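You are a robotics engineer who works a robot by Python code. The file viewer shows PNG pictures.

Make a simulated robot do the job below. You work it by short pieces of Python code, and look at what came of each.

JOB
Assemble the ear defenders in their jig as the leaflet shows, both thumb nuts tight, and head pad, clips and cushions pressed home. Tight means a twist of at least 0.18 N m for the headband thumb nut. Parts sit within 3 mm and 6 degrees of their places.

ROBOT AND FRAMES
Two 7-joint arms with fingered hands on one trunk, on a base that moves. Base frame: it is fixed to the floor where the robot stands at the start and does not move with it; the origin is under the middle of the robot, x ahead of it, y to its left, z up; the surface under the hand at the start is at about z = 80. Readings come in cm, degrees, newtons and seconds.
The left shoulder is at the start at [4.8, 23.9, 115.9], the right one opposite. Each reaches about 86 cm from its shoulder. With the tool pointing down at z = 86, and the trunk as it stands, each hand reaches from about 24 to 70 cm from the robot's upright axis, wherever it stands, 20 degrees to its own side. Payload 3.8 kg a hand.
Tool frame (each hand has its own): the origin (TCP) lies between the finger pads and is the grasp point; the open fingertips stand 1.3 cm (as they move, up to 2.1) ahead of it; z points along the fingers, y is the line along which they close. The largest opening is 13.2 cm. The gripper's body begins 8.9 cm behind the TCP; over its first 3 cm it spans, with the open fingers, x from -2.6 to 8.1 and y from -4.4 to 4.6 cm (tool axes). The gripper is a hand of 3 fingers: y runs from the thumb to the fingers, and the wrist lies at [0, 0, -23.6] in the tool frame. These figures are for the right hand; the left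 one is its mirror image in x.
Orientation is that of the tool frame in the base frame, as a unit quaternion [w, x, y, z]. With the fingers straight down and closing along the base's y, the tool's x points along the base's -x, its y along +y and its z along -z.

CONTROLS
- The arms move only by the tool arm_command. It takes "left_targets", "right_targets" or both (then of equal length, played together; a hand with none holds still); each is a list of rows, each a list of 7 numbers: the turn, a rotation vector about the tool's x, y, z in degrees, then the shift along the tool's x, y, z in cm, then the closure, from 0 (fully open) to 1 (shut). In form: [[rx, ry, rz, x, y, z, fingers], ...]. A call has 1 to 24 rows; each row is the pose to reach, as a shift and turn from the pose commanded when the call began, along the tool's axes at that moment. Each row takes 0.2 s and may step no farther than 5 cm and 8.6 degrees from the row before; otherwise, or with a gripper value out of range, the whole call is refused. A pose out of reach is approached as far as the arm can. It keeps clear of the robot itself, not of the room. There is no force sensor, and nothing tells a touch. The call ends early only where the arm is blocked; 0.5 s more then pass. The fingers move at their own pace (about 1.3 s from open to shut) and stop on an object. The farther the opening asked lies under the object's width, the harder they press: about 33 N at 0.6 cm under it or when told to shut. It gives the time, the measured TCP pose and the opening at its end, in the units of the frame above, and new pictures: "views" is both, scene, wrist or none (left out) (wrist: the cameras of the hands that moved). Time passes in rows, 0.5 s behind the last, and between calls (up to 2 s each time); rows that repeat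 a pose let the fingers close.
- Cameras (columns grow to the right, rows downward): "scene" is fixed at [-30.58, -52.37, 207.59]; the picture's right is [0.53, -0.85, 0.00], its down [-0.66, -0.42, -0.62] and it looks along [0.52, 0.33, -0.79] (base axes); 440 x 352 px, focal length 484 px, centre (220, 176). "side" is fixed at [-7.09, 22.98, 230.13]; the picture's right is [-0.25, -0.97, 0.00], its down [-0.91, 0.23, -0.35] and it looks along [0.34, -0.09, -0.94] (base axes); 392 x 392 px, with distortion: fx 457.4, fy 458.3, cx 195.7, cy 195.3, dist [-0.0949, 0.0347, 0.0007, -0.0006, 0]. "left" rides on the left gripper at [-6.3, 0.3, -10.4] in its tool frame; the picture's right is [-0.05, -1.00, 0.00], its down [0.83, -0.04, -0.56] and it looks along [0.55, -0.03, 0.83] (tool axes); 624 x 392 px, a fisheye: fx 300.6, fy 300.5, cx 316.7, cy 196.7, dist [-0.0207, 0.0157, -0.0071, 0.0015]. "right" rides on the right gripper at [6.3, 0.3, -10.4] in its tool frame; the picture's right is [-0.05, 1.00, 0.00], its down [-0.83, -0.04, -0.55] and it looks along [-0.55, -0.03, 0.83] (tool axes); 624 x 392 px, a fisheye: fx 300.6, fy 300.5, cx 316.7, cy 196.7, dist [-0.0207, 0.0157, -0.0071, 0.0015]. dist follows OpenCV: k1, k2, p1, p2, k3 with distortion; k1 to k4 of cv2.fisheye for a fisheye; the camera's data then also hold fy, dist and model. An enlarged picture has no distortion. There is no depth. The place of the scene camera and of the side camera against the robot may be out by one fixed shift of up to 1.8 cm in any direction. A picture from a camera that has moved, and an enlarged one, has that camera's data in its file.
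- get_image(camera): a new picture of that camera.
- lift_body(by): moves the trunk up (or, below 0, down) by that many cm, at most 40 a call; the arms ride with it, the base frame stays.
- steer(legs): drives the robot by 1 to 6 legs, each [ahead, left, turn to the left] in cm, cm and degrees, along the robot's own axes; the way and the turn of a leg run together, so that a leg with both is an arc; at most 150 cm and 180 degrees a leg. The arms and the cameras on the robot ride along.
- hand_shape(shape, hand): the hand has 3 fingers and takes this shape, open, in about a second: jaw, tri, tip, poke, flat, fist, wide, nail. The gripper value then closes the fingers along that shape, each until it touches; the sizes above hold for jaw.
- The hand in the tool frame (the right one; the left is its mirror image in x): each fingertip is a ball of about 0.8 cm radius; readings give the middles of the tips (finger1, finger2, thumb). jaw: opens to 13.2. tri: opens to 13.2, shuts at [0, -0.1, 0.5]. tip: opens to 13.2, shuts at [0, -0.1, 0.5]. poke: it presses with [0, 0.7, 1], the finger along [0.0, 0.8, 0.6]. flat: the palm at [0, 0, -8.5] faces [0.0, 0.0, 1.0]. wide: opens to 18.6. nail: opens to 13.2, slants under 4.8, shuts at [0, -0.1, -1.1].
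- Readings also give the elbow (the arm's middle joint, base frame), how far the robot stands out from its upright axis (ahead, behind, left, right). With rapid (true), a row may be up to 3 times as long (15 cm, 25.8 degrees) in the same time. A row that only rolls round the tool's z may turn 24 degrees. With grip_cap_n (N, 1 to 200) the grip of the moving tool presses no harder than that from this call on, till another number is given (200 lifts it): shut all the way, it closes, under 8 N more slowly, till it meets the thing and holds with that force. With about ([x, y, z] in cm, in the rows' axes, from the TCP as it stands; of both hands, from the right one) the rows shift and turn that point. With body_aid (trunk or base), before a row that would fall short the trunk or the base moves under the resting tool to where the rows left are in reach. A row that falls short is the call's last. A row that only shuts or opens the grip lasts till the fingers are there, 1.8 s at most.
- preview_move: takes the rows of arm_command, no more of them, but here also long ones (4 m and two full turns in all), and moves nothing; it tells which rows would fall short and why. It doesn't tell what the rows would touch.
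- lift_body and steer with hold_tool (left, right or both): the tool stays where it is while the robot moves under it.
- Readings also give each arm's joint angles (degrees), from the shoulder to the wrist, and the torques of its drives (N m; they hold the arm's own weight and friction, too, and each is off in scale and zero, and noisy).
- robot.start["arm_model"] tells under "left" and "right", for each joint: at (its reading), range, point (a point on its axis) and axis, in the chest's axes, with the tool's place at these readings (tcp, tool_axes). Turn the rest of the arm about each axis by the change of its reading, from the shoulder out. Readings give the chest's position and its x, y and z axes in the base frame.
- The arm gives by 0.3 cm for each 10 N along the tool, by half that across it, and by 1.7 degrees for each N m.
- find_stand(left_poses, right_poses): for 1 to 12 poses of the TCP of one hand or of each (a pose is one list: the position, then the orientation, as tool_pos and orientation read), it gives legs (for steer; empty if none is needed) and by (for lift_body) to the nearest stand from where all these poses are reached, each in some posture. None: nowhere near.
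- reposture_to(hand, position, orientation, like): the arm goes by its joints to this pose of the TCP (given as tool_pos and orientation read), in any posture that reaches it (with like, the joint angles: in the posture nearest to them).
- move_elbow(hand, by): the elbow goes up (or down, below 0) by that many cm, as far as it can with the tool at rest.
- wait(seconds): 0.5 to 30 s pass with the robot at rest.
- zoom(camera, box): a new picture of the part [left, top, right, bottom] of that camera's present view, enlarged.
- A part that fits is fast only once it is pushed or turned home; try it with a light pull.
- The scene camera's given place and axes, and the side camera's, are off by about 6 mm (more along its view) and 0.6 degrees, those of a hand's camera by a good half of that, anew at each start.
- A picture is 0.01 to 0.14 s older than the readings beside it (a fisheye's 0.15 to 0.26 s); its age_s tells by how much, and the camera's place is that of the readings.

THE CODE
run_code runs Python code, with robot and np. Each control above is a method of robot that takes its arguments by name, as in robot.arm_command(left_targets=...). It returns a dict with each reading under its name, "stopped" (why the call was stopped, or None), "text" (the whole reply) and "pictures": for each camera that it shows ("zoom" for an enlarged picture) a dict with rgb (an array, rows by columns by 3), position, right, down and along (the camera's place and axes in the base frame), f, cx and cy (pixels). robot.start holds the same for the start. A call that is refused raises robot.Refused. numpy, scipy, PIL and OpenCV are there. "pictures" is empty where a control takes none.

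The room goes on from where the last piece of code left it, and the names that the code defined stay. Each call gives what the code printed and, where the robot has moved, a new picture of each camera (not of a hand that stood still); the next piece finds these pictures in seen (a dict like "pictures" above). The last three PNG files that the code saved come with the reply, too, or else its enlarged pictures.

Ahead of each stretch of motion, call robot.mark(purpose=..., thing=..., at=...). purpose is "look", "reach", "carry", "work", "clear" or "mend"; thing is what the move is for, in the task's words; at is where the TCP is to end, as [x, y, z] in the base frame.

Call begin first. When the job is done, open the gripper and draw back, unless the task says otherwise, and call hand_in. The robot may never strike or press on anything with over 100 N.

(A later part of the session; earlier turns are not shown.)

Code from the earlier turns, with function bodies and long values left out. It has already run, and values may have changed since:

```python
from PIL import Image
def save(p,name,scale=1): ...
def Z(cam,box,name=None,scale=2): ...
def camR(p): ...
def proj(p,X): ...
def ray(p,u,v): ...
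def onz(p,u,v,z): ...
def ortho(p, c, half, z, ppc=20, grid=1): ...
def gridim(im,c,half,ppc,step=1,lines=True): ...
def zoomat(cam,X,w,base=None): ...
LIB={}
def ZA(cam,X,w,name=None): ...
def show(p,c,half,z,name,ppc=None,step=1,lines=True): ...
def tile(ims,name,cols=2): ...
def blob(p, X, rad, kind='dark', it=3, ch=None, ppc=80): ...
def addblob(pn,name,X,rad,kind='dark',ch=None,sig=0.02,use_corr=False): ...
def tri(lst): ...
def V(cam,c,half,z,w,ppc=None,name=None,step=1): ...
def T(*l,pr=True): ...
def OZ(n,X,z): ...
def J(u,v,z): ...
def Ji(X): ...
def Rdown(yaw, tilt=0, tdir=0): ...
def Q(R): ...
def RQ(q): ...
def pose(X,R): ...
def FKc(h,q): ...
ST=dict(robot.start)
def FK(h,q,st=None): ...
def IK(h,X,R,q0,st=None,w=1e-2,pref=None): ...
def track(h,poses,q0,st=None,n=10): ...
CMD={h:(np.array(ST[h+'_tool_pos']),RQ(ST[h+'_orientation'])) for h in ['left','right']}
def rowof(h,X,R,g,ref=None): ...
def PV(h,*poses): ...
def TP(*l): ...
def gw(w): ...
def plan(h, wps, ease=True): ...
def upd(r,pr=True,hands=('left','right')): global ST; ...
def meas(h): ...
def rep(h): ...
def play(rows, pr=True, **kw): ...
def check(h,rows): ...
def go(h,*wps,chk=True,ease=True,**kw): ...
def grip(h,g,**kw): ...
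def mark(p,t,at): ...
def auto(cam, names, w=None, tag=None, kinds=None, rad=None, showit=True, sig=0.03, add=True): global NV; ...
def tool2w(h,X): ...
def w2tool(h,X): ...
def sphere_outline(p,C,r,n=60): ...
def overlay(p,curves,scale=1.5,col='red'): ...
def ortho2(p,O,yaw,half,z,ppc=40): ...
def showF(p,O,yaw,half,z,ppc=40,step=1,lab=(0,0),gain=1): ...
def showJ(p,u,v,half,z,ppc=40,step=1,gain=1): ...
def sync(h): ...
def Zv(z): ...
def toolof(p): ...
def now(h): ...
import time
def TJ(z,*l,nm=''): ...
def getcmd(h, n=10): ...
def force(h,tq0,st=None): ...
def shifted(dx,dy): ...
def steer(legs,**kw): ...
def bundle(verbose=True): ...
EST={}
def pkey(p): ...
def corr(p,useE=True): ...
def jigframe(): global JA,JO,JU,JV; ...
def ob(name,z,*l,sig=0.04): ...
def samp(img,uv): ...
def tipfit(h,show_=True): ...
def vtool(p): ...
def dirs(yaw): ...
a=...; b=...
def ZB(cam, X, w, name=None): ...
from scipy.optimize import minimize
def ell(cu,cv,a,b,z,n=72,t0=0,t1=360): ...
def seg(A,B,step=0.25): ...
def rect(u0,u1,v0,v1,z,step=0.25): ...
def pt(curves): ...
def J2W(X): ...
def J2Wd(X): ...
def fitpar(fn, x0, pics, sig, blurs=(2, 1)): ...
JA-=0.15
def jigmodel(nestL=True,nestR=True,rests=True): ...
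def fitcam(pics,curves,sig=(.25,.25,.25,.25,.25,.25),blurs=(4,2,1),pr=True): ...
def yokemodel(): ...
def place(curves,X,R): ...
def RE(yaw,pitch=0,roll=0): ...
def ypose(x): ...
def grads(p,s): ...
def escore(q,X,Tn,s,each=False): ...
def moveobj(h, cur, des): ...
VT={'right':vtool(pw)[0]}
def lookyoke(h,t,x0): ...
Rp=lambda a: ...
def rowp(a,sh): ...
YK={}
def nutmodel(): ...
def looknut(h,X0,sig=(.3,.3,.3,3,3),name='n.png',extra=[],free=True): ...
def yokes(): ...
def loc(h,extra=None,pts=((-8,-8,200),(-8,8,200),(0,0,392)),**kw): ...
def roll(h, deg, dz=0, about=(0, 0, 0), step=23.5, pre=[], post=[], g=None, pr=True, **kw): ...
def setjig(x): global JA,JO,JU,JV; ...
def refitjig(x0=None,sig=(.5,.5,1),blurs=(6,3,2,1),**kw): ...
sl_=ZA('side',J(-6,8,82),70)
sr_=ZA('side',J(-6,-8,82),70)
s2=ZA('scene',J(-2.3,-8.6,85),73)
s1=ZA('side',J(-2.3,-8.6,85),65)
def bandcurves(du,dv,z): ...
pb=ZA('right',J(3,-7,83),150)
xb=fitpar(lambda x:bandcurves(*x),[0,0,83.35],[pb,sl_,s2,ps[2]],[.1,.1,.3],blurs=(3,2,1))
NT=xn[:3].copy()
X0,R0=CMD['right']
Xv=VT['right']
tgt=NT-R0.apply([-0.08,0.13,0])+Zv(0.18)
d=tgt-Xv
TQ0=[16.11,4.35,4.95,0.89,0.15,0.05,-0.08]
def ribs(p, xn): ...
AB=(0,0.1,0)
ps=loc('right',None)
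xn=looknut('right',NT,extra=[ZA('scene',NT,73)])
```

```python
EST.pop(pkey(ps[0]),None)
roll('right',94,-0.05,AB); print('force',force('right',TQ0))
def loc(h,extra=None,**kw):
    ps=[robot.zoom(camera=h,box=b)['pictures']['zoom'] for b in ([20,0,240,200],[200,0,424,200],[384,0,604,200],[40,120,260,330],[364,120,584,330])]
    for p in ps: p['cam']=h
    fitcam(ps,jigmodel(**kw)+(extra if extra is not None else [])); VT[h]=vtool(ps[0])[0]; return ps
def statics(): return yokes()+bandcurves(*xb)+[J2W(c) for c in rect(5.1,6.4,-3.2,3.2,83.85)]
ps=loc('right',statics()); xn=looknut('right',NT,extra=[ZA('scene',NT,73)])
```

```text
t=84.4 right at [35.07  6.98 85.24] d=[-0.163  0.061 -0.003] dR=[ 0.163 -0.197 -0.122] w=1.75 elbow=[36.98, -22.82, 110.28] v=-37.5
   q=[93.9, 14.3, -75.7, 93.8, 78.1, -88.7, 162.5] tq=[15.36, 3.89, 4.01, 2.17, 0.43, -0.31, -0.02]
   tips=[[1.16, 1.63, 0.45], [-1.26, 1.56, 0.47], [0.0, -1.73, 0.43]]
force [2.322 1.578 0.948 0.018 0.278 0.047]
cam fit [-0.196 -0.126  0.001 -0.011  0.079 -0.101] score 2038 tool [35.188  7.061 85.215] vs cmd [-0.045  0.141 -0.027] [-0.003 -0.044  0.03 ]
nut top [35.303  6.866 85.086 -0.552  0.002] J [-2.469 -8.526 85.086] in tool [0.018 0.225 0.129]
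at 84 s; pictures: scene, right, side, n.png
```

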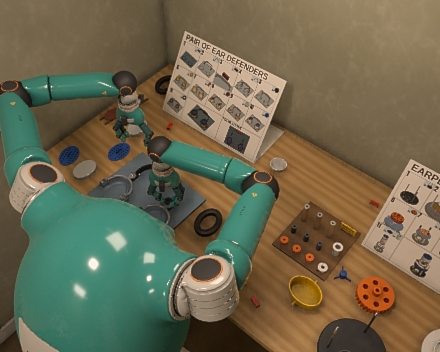

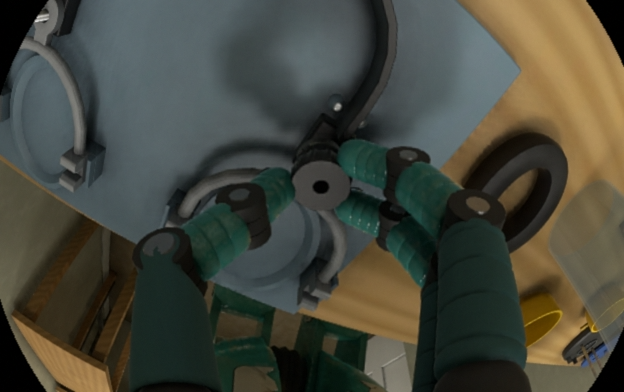

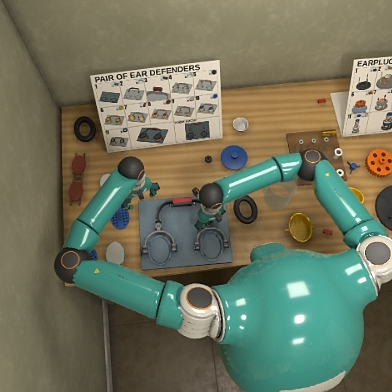

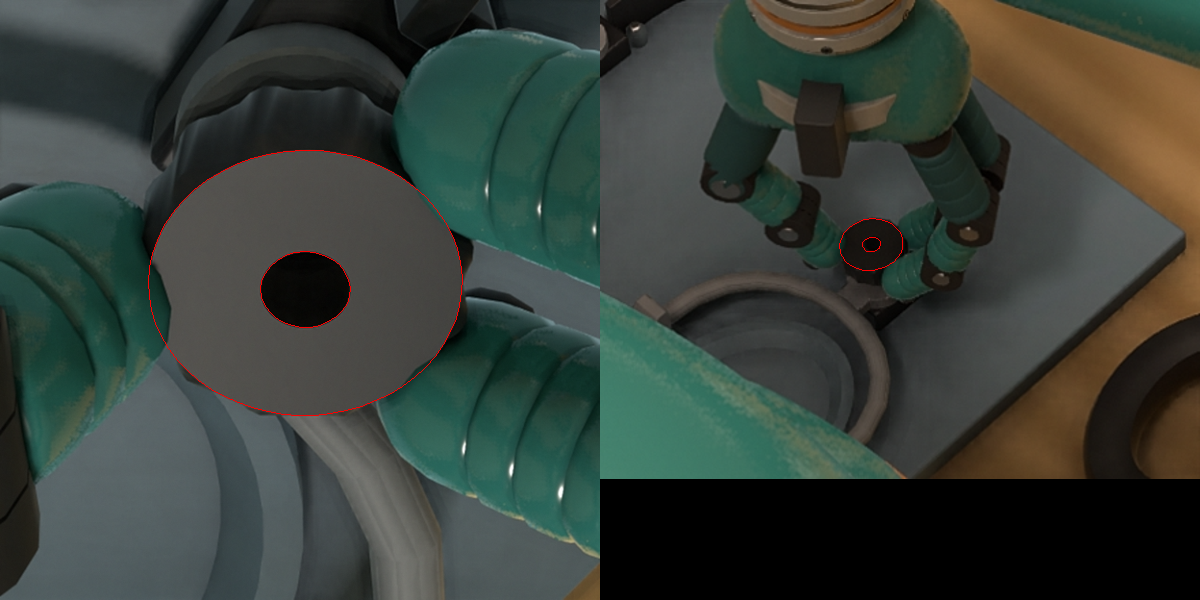

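```python
def stroke(h,back,fwd,dz0=0,dz1=-0.1,ab=(0,0.13,0),cap=15,shift=None):
    roll(h,-back,dz0,ab,pre=[gw(3.8)],g=gw(3.8),post=[1.0],pr=False,grip_cap_n=cap); print('regrip',ST[h+'_gripper_width'],ST[h+'_fingertips'],'q7',ST[h+'_joint angles'][6],'tq7',ST[h+'_joint torques'][6])
    if fwd: roll(h,fwd,dz1,ab)
stroke('right',325,325); print('force',force('right',TQ0))
ps=loc('right',statics()); xn=looknut('right',NT,extra=[ZA('scene',NT,73)])
```

```text
regrip 1.82 [[1.2, 1.76, 0.55], [-1.13, 1.5, 0.63], [-0.03, -2.14, 0.36]] q7 -161.5 tq7 -0.14
t=93.2 right at [35.29  6.94 85.06] d=[ 0.057  0.021 -0.083] dR=[-0.026  0.112 -0.122] w=1.79 elbow=[36.73, -23.07, 110.16] v=-37.8
   q=[94.0, 14.2, -75.9, 93.5, 78.3, -88.6, 162.4] tq=[15.44, 2.7, 5.36, 2.14, 0.09, 0.09, 0.01]
   tips=[[1.2, 1.43, 0.53], [-1.2, 1.5, 0.5], [0.01, -1.95, 0.37]]
force [ 2.011 -1.031  0.436  0.143  0.428  0.071]
cam fit [-0.448  0.377  0.102  0.742  1.023 -0.298] score 1577 tool [34.821  6.99  85.23 ] vs cmd [-0.412  0.07   0.088] [-0.366 -0.983  0.764]
nut top [34.868  6.874 85.334 -2.548  0.256] J [-2.899 -8.591 85.334] in tool [-0.009  0.126 -0.102]
at 93 s; pictures: scene, side, n.png
```

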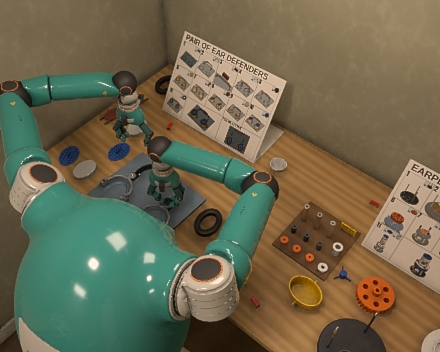

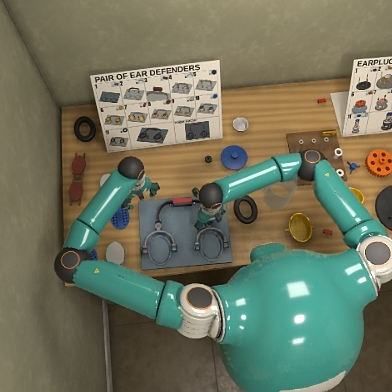

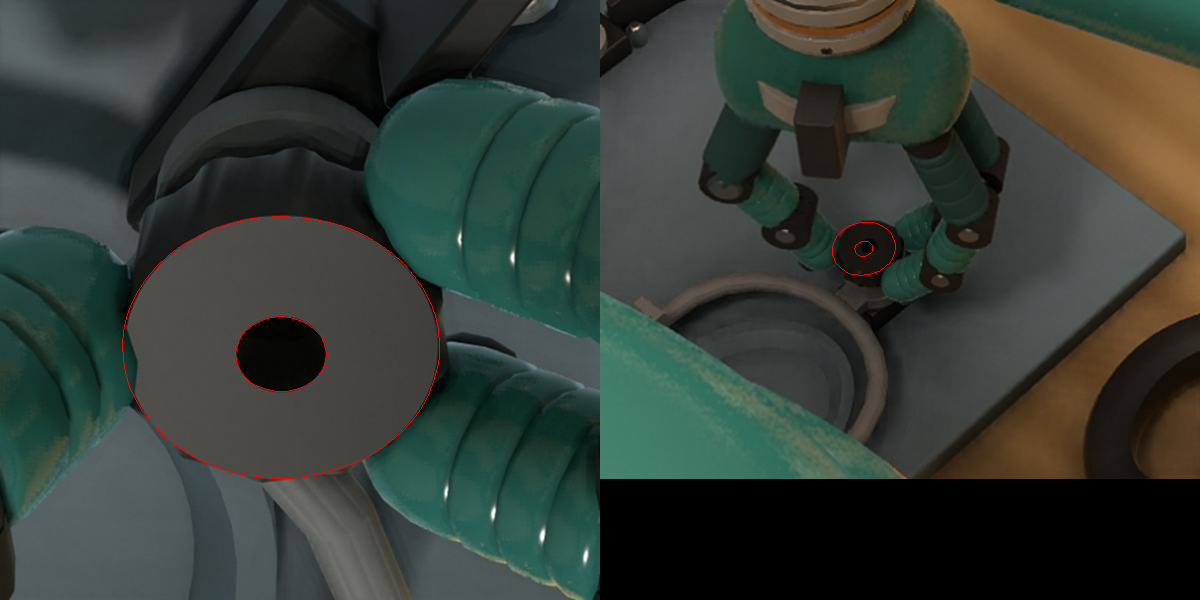

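```python
def relock(**kw):
    # refit the jig and carry along what lies in it
    global YK
    rel={t:np.r_[Ji(YK[t][:3]),YK[t][3]-JA,YK[t][4:]] for t in YK}; ps=refitjig(sig=(.2,.2,.4),blurs=(3,2,1),**kw)
    for t,r in rel.items(): YK[t]=np.r_[J(*r[:3]),r[3]+JA,r[4:]]
    return ps
_=relock()
def fitcam(pics,curves,sig=(.25,.25,.25,.2,.2,.2),blurs=(4,2,1),pr=True):
    key=pkey(pics[0]); X,Tn=pt(curves); sig=np.array(sig); assert all(pkey(p)==key for p in pics)
    # keep, for each picture, only the points that fall in it
    EST[key]=np.zeros(6); sub=[]
    for p in pics:
        q=corr(p); uv=proj(q,X); H,W=p['rgb'].shape[:2]; m=(uv[:,0]>5)&(uv[:,0]<W-5)&(uv[:,1]>5)&(uv[:,1]<H-5)&(((X-q['position'])@q['along'])>1)
        if m.sum()>10: sub.append((p,X[m],Tn[m]))
    def f(y,s):
        EST[key]=y*sig; return -sum(escore(corr(p),a,b,s) for p,a,b in sub)+4*(y**2).sum()
    g=np.linspace(-1.8,1.8,9); c=[(f(np.r_[a,b,cc,0,0,0],blurs[0]),a,b,cc) for a in g for b in g for cc in g]; c.sort(); best=None
    for cand in c[:3]+[(0,0,0,0)]:
        y=np.r_[cand[1:],0,0,0]
        for s in blurs+blurs[-1:]:
            r=minimize(f,y,args=(s,),method='Nelder-Mead',options=dict(initial_simplex=np.vstack([y,y+np.eye(6)*0.1*s]),xatol=0.01,fatol=0.05,maxfev=600)); y=r.x
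        if best is None or r.fun<best[0]: best=(r.fun,y)
    EST[key]=best[1]*sig
    if pr:
        Xv,Rv=vtool(pics[0]); h=pics[0]['cam']; print('cam fit',EST[key],'score %.0f'%-best[0],'tool',Xv,'vs cmd',Xv-CMD[h][0],np.degrees((Rv*CMD[h][1].inv()).as_rotvec()))
t=time.time(); ps=loc('right',statics()); print(time.time()-t); xn=looknut('right',NT,extra=[])
tile([overlay(corr(p),jigmodel()+statics(),0.8) for p in ps],'m.png',3)
```

```text
jig [39.167 14.862 -9.579] moved [0.009 0.001 0.011]
cam fit [-0.244  0.033  0.162  0.299  0.522 -1.281] score 1508 tool [35.019  6.97  85.038] vs cmd [-0.214  0.051 -0.105] [ 0.345 -0.197  1.302]
15.369317770004272
nut top [35.002  6.822 85.019 -0.493  0.393] J [-2.769 -8.621 85.019] in tool [-0.083  0.124  0.018]
at 93 s; pictures: n.png, m.png
```

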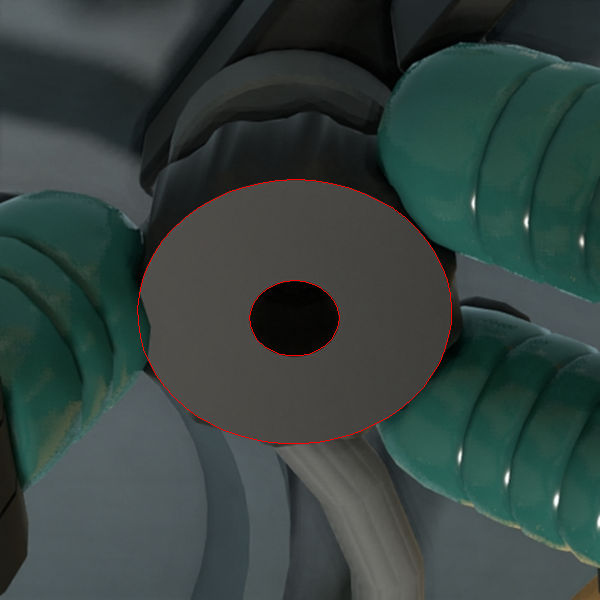

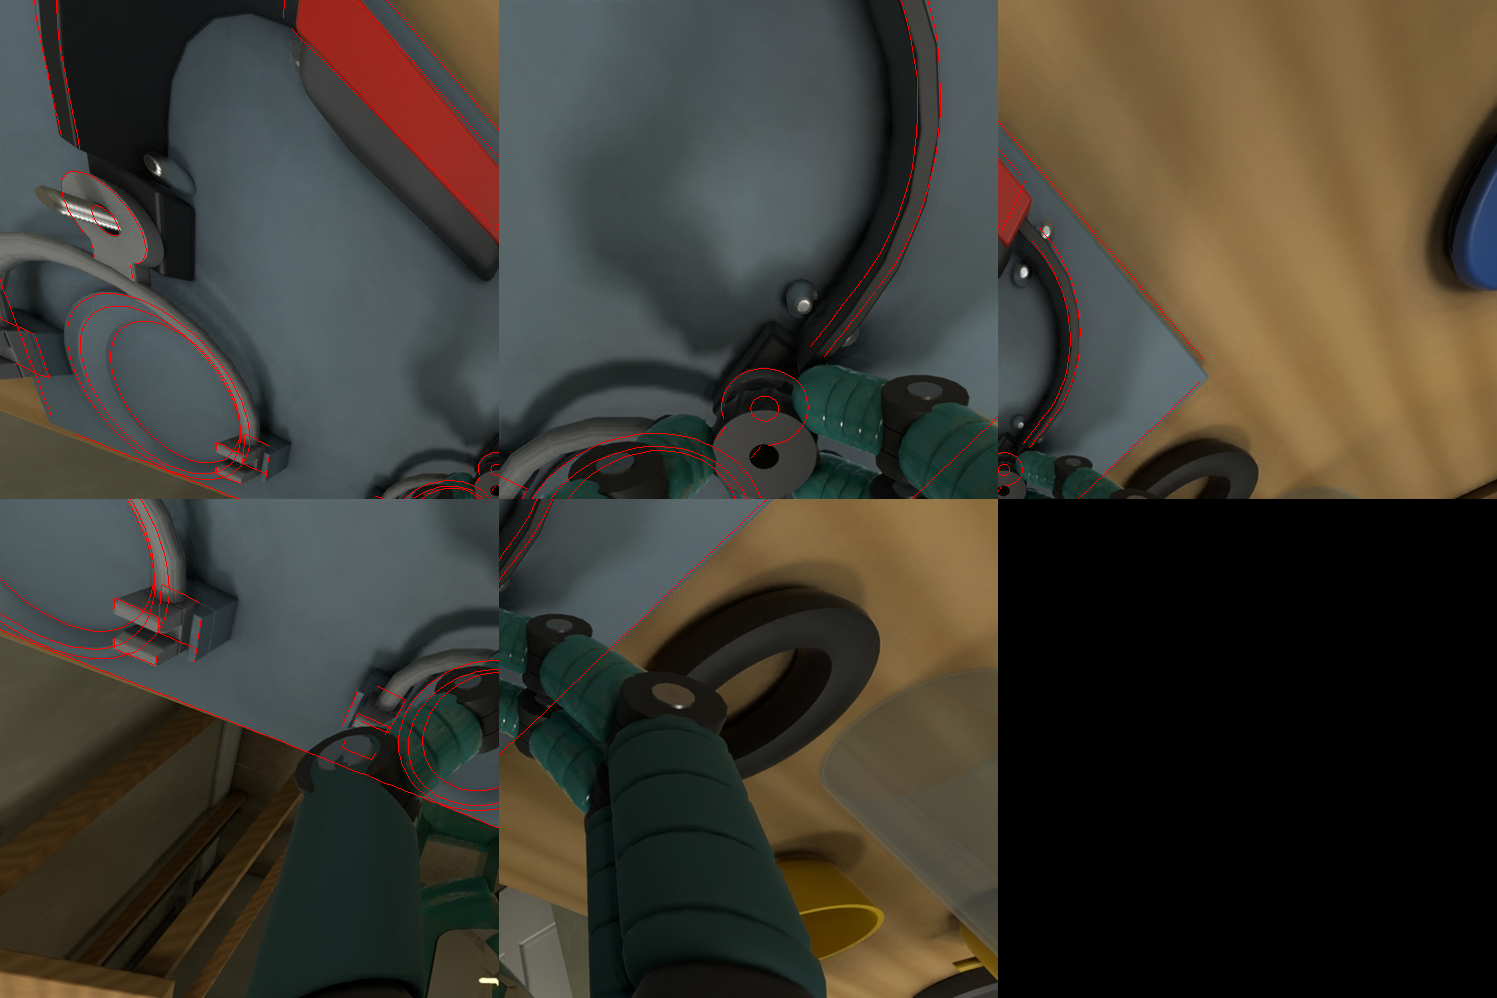

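```python
EST.pop(pkey(ps[0]),None)
stroke('right',325,325,dz0=0,dz1=-0.06,cap=9); print('force',force('right',TQ0))
stroke('right',325,325,dz0=0,dz1=-0.06,cap=9); print('force',force('right',TQ0))
```

```text
regrip 2.05 [[1.19, 1.69, 0.53], [-1.21, 1.33, 0.52], [-0.02, -2.21, 0.43]] q7 -161.3 tq7 -0.08
t=102.1 right at [35.28  6.96 85.09] d=[0.047 0.041 0.007] dR=[-0.052  0.223  0.238] w=1.82 elbow=[36.61, -23.2, 109.9] v=-38.0
   q=[93.4, 14.2, -75.4, 93.4, 77.9, -89.1, 161.9] tq=[16.01, 2.94, 5.32, 2.15, 0.04, 0.21, -0.08]
   tips=[[1.16, 1.53, 0.48], [-1.18, 1.32, 0.53], [-0.02, -1.96, 0.38]]
force [ 1.549 -1.288 -0.113  0.098  0.373 -0.017]
regrip 1.75 [[1.16, 1.59, 0.49], [-1.22, 1.41, 0.56], [-0.02, -1.96, 0.38]] q7 -161.3 tq7 -0.15
t=111.1 right at [35.43  6.69 85.42] d=[ 0.197 -0.229  0.397] dR=[-0.146 -0.387 -0.346] w=0.94 elbow=[36.87, -22.94, 110.35] v=-37.7
   q=[94.5, 14.6, -76.1, 93.5, 78.4, -88.5, 162.5] tq=[12.39, -0.41, 2.92, 3.67, 1.78, 0.32, 0.01]
   tips=[[1.14, 0.62, 0.23], [-1.22, 0.63, 0.25], [0.04, -0.9, 0.08]]
force [ 8.88  -1.073  6.178  0.176  0.378  0.074]
at 111 s; pictures: scene, right, side
```

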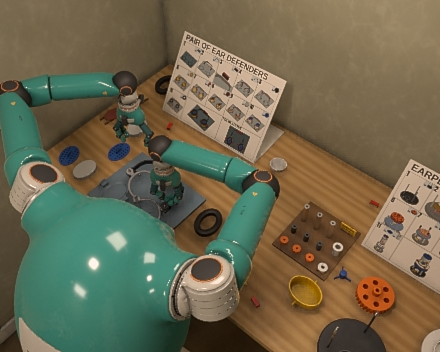

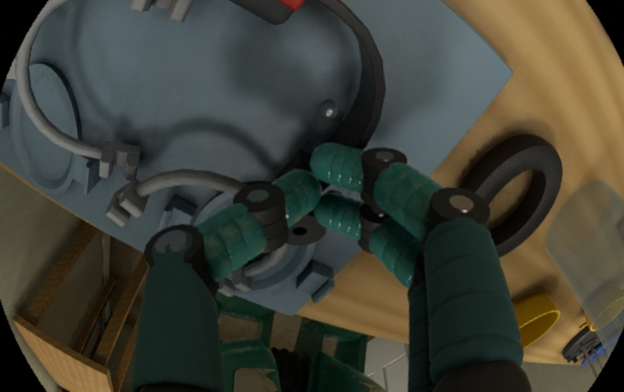

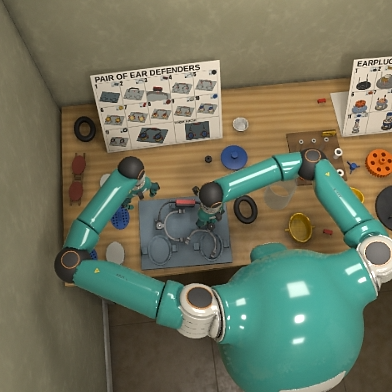

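```python
_=relock(); ps=loc('right',None); xn=looknut('right',NT-Zv(0.3),extra=[]); xn=looknut('right',xn[:3],extra=[ZA('scene',NT,73)])
```

```text
jig [39.15  14.846 -9.651] moved [-0.018 -0.016 -0.071]
cam fit [-0.254 -0.07   0.122 -0.019 -0.075  0.158] score 1229 tool [35.588  6.855 85.327] vs cmd [ 0.355 -0.064  0.304] [-0.201 -0.389 -0.56 ]
nut top [34.847  7.267 84.972 -0.584  0.95 ] J [-2.971 -8.193 84.972] in tool [-0.494 -0.692  0.349]
nut top [35.077  7.523 85.336 -0.285  0.513] J [-2.787 -7.902 85.336] in tool [-0.174 -0.822 -0.015]
at 111 s; pictures: n.png
```

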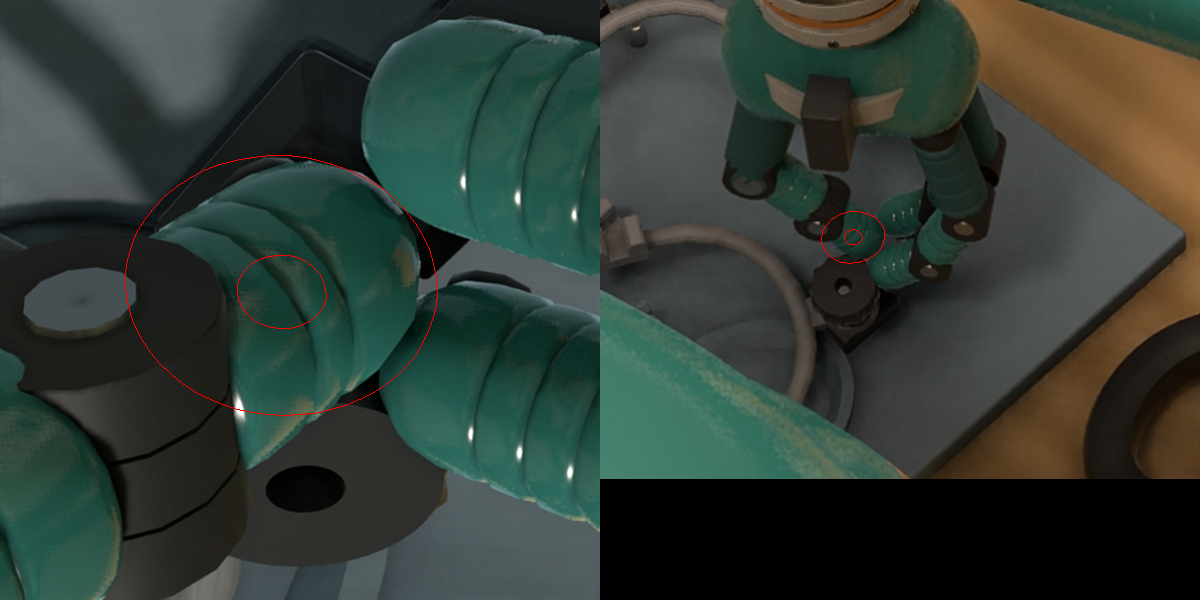

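```python
import inspect
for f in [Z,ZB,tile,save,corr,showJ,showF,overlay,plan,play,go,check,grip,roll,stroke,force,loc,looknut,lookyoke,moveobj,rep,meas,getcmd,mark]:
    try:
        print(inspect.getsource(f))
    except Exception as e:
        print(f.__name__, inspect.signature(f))
```

```text
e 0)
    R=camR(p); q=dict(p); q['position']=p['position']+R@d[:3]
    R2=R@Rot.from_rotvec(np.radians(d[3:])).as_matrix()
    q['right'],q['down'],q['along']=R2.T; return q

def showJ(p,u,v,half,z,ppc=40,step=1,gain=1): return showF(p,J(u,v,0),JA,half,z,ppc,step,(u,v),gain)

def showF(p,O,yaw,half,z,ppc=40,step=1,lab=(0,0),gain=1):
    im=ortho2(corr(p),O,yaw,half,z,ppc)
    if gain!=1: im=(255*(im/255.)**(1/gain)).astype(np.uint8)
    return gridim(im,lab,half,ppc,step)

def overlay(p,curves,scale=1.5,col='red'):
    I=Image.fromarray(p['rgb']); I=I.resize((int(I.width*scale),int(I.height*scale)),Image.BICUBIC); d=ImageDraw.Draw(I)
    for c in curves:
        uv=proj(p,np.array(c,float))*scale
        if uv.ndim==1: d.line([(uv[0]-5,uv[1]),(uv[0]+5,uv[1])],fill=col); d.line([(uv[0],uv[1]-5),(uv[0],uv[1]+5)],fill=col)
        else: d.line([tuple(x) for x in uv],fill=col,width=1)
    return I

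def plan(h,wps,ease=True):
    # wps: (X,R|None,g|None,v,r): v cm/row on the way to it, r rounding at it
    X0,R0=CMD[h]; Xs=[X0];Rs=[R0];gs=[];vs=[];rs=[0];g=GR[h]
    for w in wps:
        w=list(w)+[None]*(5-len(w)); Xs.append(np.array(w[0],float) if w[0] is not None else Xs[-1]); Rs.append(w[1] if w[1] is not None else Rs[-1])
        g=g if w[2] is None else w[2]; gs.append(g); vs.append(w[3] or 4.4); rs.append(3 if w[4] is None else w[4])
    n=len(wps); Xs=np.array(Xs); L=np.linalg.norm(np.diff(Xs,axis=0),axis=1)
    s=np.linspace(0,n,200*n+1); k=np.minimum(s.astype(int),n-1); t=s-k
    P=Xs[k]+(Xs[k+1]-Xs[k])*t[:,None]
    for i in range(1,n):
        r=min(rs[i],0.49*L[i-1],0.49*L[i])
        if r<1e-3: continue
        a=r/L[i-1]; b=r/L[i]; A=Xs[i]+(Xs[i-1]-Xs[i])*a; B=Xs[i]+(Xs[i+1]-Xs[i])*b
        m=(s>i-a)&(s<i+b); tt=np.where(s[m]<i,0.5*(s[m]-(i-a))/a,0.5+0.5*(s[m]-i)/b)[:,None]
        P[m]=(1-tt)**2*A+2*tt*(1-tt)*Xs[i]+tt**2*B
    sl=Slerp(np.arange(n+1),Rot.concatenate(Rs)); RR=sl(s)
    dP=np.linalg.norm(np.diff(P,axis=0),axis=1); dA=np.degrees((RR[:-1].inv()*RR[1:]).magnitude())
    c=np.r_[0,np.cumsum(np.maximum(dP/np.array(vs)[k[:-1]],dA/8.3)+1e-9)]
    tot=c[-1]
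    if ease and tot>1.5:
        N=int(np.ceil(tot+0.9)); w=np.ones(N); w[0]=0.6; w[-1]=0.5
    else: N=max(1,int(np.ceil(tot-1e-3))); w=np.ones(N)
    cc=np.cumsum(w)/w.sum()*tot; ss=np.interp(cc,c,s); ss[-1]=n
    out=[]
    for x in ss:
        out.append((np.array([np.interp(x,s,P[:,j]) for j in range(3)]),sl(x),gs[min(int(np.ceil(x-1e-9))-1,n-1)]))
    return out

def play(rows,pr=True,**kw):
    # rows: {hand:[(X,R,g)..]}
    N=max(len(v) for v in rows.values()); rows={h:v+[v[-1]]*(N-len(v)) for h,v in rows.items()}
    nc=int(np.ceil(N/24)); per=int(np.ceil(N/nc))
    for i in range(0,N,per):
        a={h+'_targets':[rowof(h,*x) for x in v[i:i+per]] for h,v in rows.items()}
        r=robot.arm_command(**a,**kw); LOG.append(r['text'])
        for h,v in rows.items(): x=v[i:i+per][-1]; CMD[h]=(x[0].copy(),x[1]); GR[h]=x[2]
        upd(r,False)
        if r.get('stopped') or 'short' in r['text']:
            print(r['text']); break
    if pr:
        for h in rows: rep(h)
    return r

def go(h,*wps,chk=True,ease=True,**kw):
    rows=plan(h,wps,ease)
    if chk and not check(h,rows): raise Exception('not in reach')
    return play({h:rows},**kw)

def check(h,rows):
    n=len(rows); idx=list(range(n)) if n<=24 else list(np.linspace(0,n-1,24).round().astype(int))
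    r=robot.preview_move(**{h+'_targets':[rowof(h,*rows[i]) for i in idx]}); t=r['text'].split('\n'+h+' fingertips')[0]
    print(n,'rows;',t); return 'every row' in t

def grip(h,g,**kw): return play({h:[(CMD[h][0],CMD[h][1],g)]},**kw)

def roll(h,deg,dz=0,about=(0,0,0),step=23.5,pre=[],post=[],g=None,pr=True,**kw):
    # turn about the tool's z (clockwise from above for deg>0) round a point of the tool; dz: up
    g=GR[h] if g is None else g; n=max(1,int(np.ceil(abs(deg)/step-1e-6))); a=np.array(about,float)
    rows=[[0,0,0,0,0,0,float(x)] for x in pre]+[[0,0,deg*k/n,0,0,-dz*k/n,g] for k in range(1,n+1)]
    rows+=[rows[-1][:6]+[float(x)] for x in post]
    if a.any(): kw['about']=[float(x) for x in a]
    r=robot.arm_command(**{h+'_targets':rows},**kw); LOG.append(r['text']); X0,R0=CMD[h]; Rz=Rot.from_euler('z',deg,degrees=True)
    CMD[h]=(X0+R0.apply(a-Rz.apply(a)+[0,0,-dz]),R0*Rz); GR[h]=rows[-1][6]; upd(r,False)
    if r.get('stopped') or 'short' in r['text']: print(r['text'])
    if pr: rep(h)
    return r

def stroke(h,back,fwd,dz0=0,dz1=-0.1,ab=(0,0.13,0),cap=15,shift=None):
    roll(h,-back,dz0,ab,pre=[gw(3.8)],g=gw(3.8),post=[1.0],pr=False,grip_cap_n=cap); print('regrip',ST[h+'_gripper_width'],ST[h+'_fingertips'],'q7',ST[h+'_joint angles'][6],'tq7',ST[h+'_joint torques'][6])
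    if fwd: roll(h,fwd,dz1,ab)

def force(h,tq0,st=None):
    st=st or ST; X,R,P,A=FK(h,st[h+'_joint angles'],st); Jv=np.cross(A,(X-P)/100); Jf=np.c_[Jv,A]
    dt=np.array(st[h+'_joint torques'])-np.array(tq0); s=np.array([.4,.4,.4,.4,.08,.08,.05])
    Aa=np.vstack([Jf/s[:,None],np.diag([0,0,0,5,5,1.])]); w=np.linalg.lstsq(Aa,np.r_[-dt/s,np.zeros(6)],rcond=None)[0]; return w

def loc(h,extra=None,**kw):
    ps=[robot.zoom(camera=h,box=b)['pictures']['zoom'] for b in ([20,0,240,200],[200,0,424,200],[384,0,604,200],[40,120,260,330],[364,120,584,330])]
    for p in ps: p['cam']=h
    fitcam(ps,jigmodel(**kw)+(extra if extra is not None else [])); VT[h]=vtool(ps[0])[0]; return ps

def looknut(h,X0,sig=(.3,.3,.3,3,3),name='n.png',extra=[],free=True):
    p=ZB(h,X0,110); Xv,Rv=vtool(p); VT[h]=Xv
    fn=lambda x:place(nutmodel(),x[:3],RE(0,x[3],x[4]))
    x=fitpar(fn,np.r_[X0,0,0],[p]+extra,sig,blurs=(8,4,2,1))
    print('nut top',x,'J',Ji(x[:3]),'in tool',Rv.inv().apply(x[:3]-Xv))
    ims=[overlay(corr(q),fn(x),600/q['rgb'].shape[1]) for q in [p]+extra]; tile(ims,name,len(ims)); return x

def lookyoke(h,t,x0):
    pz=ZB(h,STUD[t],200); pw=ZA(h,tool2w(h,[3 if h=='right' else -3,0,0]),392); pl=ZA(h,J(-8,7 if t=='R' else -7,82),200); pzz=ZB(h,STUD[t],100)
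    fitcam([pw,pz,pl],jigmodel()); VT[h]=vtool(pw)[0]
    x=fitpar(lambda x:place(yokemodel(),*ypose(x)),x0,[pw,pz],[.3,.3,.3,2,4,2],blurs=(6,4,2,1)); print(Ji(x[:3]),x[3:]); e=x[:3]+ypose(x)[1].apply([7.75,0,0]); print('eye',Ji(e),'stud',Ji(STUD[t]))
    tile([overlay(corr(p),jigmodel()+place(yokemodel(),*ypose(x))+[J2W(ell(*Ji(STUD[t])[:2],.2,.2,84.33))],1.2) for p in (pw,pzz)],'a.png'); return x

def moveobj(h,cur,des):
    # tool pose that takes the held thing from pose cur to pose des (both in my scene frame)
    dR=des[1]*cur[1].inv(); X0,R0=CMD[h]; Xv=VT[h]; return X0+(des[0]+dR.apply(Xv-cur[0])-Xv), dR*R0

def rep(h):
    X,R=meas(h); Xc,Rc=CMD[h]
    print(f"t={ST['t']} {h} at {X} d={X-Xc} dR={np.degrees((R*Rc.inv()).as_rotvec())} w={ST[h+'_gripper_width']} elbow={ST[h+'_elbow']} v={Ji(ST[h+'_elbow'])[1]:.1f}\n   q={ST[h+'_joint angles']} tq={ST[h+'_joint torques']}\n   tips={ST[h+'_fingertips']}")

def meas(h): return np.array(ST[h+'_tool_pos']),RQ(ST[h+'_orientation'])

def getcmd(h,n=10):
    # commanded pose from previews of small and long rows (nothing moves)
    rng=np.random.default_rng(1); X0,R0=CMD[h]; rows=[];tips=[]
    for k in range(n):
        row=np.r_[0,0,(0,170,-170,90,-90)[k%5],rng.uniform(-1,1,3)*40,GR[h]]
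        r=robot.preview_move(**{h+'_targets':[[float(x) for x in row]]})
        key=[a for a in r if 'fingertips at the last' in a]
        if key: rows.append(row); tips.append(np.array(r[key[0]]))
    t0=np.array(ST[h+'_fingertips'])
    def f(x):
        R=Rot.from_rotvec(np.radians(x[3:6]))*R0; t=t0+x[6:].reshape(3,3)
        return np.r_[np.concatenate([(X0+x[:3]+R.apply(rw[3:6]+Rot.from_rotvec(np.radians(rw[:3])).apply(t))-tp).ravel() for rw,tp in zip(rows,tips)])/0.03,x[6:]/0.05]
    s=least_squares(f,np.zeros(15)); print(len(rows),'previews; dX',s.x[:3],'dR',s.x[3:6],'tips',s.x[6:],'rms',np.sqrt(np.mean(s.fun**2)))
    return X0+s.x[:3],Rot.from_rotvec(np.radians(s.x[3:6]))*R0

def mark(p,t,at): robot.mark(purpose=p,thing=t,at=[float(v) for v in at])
at 111 s; pictures: none, as the robot has not moved
```

```python
def gi(cam):
    r=robot.get_image(camera=cam)
    return r['pictures'][cam]
ps={c:gi(c) for c in ['scene','side','left','right']}
for c in ps: print(c, ps[c]['rgb'].shape, proj(corr(ps[c]),J(-3,0,82)) if True else '')
from PIL import Image
def zz(cam,X,w):
    p=gi(cam); uv=np.array(proj(corr(p),np.array(X,float))).reshape(-1)[:2]
    H,W=p['rgb'].shape[:2]
    h=w*H/W
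    l=min(max(uv[0]-w/2,0),W-w); t=min(max(uv[1]-h/2,0),H-h)
    r=robot.zoom(camera=cam,box=[float(l),float(t),float(l+w),float(t+h)])
    return r['pictures']['zoom']
a=zz('side',J(-4,0,82),120); b=zz('scene',J(-4,0,82),130)
Image.fromarray(a['rgb']).resize((900,900),Image.LANCZOS).save('m.png')
Image.fromarray(b['rgb']).resize((1000,800),Image.LANCZOS).save('n.png')
```

```text
Traceback (most recent call last):
  File "code97", line 5, in <module>
    for c in ps: print(c, ps[c]['rgb'].shape, proj(corr(ps[c]),J(-3,0,82)) if True else '')
                                                   ~~~~^^^^^^^
  File "code44", line 42, in corr
    d=DEL[p['cam']]+(EST.get(pkey(p),0) if useE else 0)
          ~^^^^^^^
KeyError: 'cam'
at 111 s; pictures: none, as the robot has not moved
```

```python
a=ZB('side',J(-4,0,82),110); b=ZB('scene',J(-4,0,82),120)
Image.fromarray(a['rgb']).resize((900,900),Image.LANCZOS).save('m.png')
Image.fromarray(b['rgb']).resize((900,int(900*b['rgb'].shape[0]/b['rgb'].shape[1])),Image.LANCZOS).save('n.png')
```

```text
at 111 s; pictures: m.png, n.png
```

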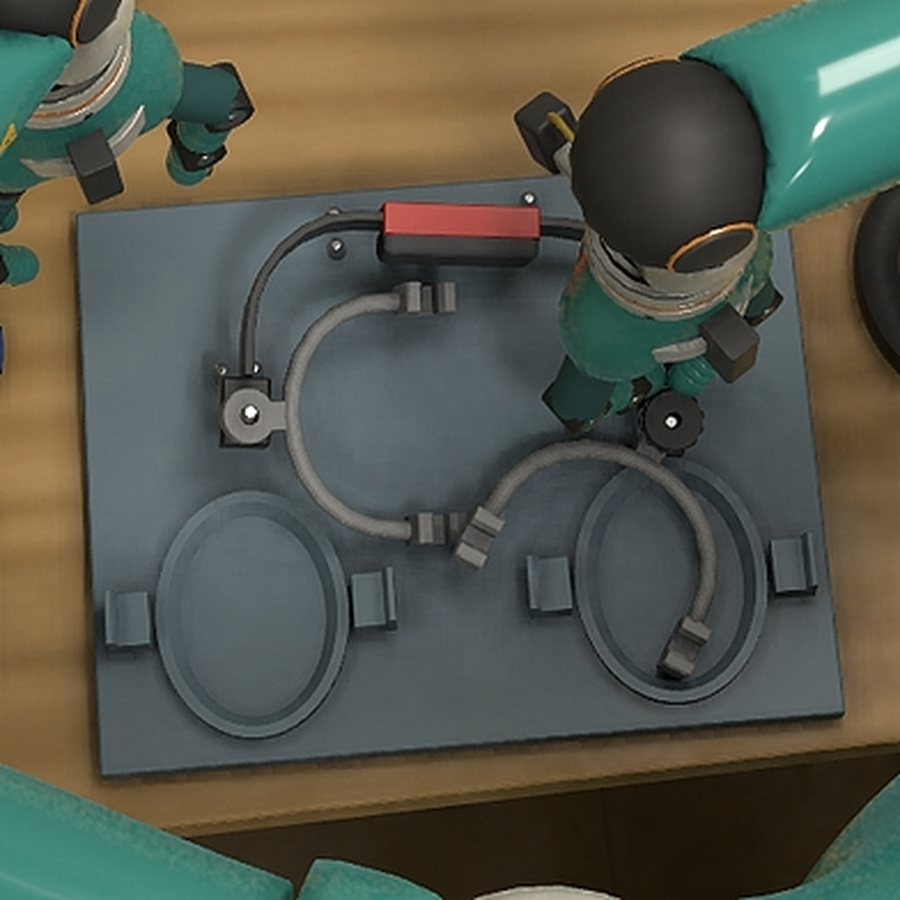

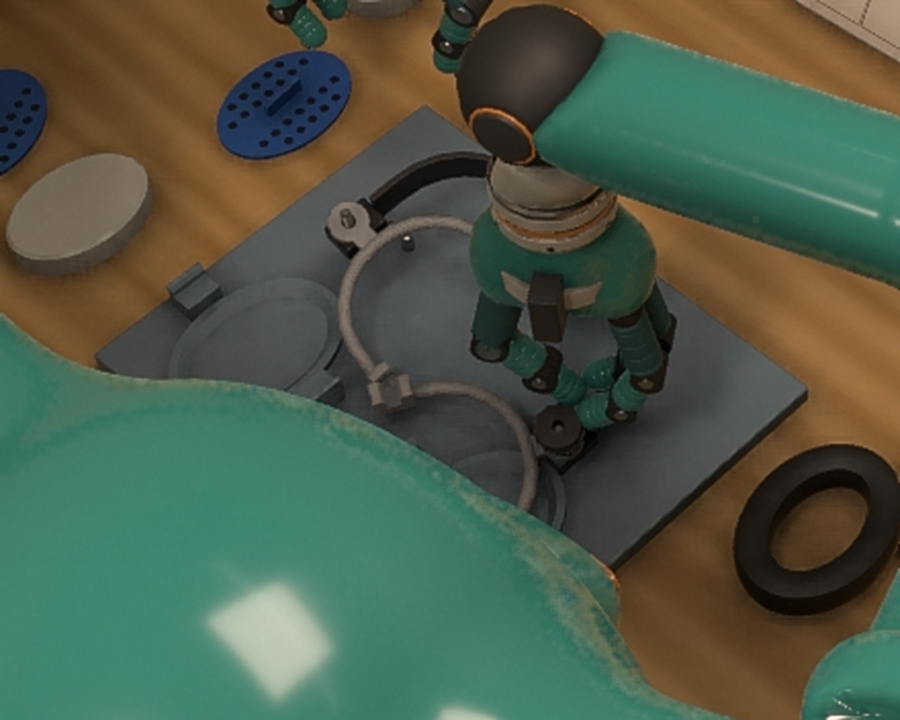

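```python
pr_=robot.get_image(camera='right')['pictures']['right']; pr_['cam']='right'
pl_=robot.get_image(camera='left')['pictures']['left']; pl_['cam']='left'
tile([Image.fromarray(p['rgb']).resize((1248,784),Image.LANCZOS) for p in (pr_,pl_)],'m.png',1)
print(ST['right_tool_pos'],ST['right_fingertips'],ST['right_joint angles'],ST['right_joint torques'])
```

```text
[35.43, 6.69, 85.42] [[1.14, 0.62, 0.23], [-1.22, 0.63, 0.25], [0.04, -0.9, 0.08]] [94.5, 14.6, -76.1, 93.5, 78.4, -88.5, 162.5] [12.39, -0.41, 2.92, 3.67, 1.78, 0.32, 0.01]
at 111 s; pictures: m.png
```

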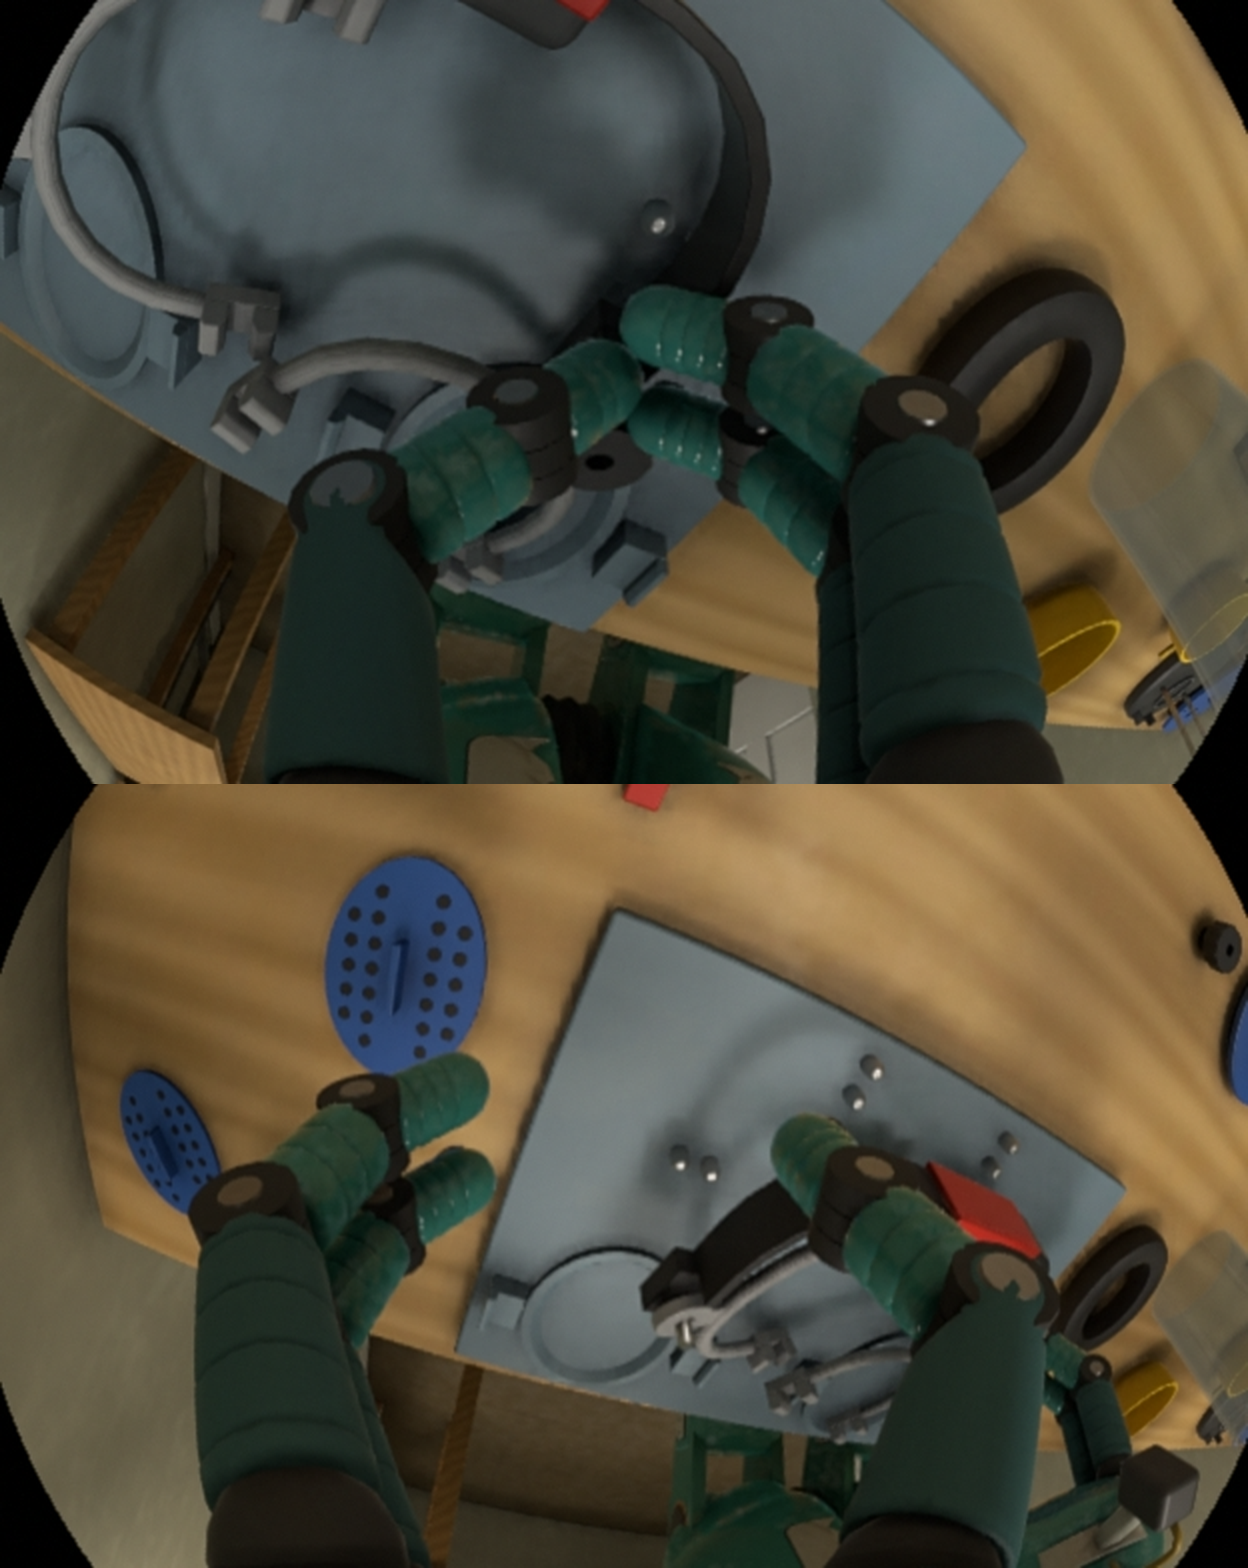

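```python
psl=loc('left'); psr=loc('right')
ims=[]
p1=Z('right',[250,110,410,270]); p1['cam']='right'
p2=Z('left',[300,190,500,340]); p2['cam']='left'
p3=Z('left',[480,230,600,350]); p3['cam']='left'
p4=ZB('scene',J(-2.3,-8.5,83),50)
p5=ZB('side',J(-2.3,-8.5,83),50)
LIB.update(m1=p1,m2=p2,m3=p3,m4=p4,m5=p5)
for p in (p1,p2,p3,p4,p5): print(p['rgb'].shape)
def up(p,w=750,g=1.5):
    im=(255*(p['rgb']/255.)**(1/g)).astype(np.uint8); I=Image.fromarray(im); return I.resize((w,int(w*I.height/I.width)),Image.LANCZOS)
tile([up(p1),up(p3),up(p4),up(p5)],'m.png',2)
up(p2,1200).save('n.png')
```

```text
cam fit [-0.077 -0.017  0.139 -0.004 -0.066  0.127] score 1141 tool [46.072 27.044 90.987] vs cmd [ 0.072  0.044 -0.013] [-0.025  0.018 -0.023]
cam fit [-0.239 -0.073  0.133 -0.014 -0.119  0.171] score 1216 tool [35.588  6.849 85.316] vs cmd [ 0.355 -0.07   0.294] [-0.172 -0.382 -0.596]
(624, 624, 3)
(624, 624, 3)
(624, 624, 3)
(352, 440, 3)
(392, 392, 3)
at 111 s; pictures: m.png, n.png
```

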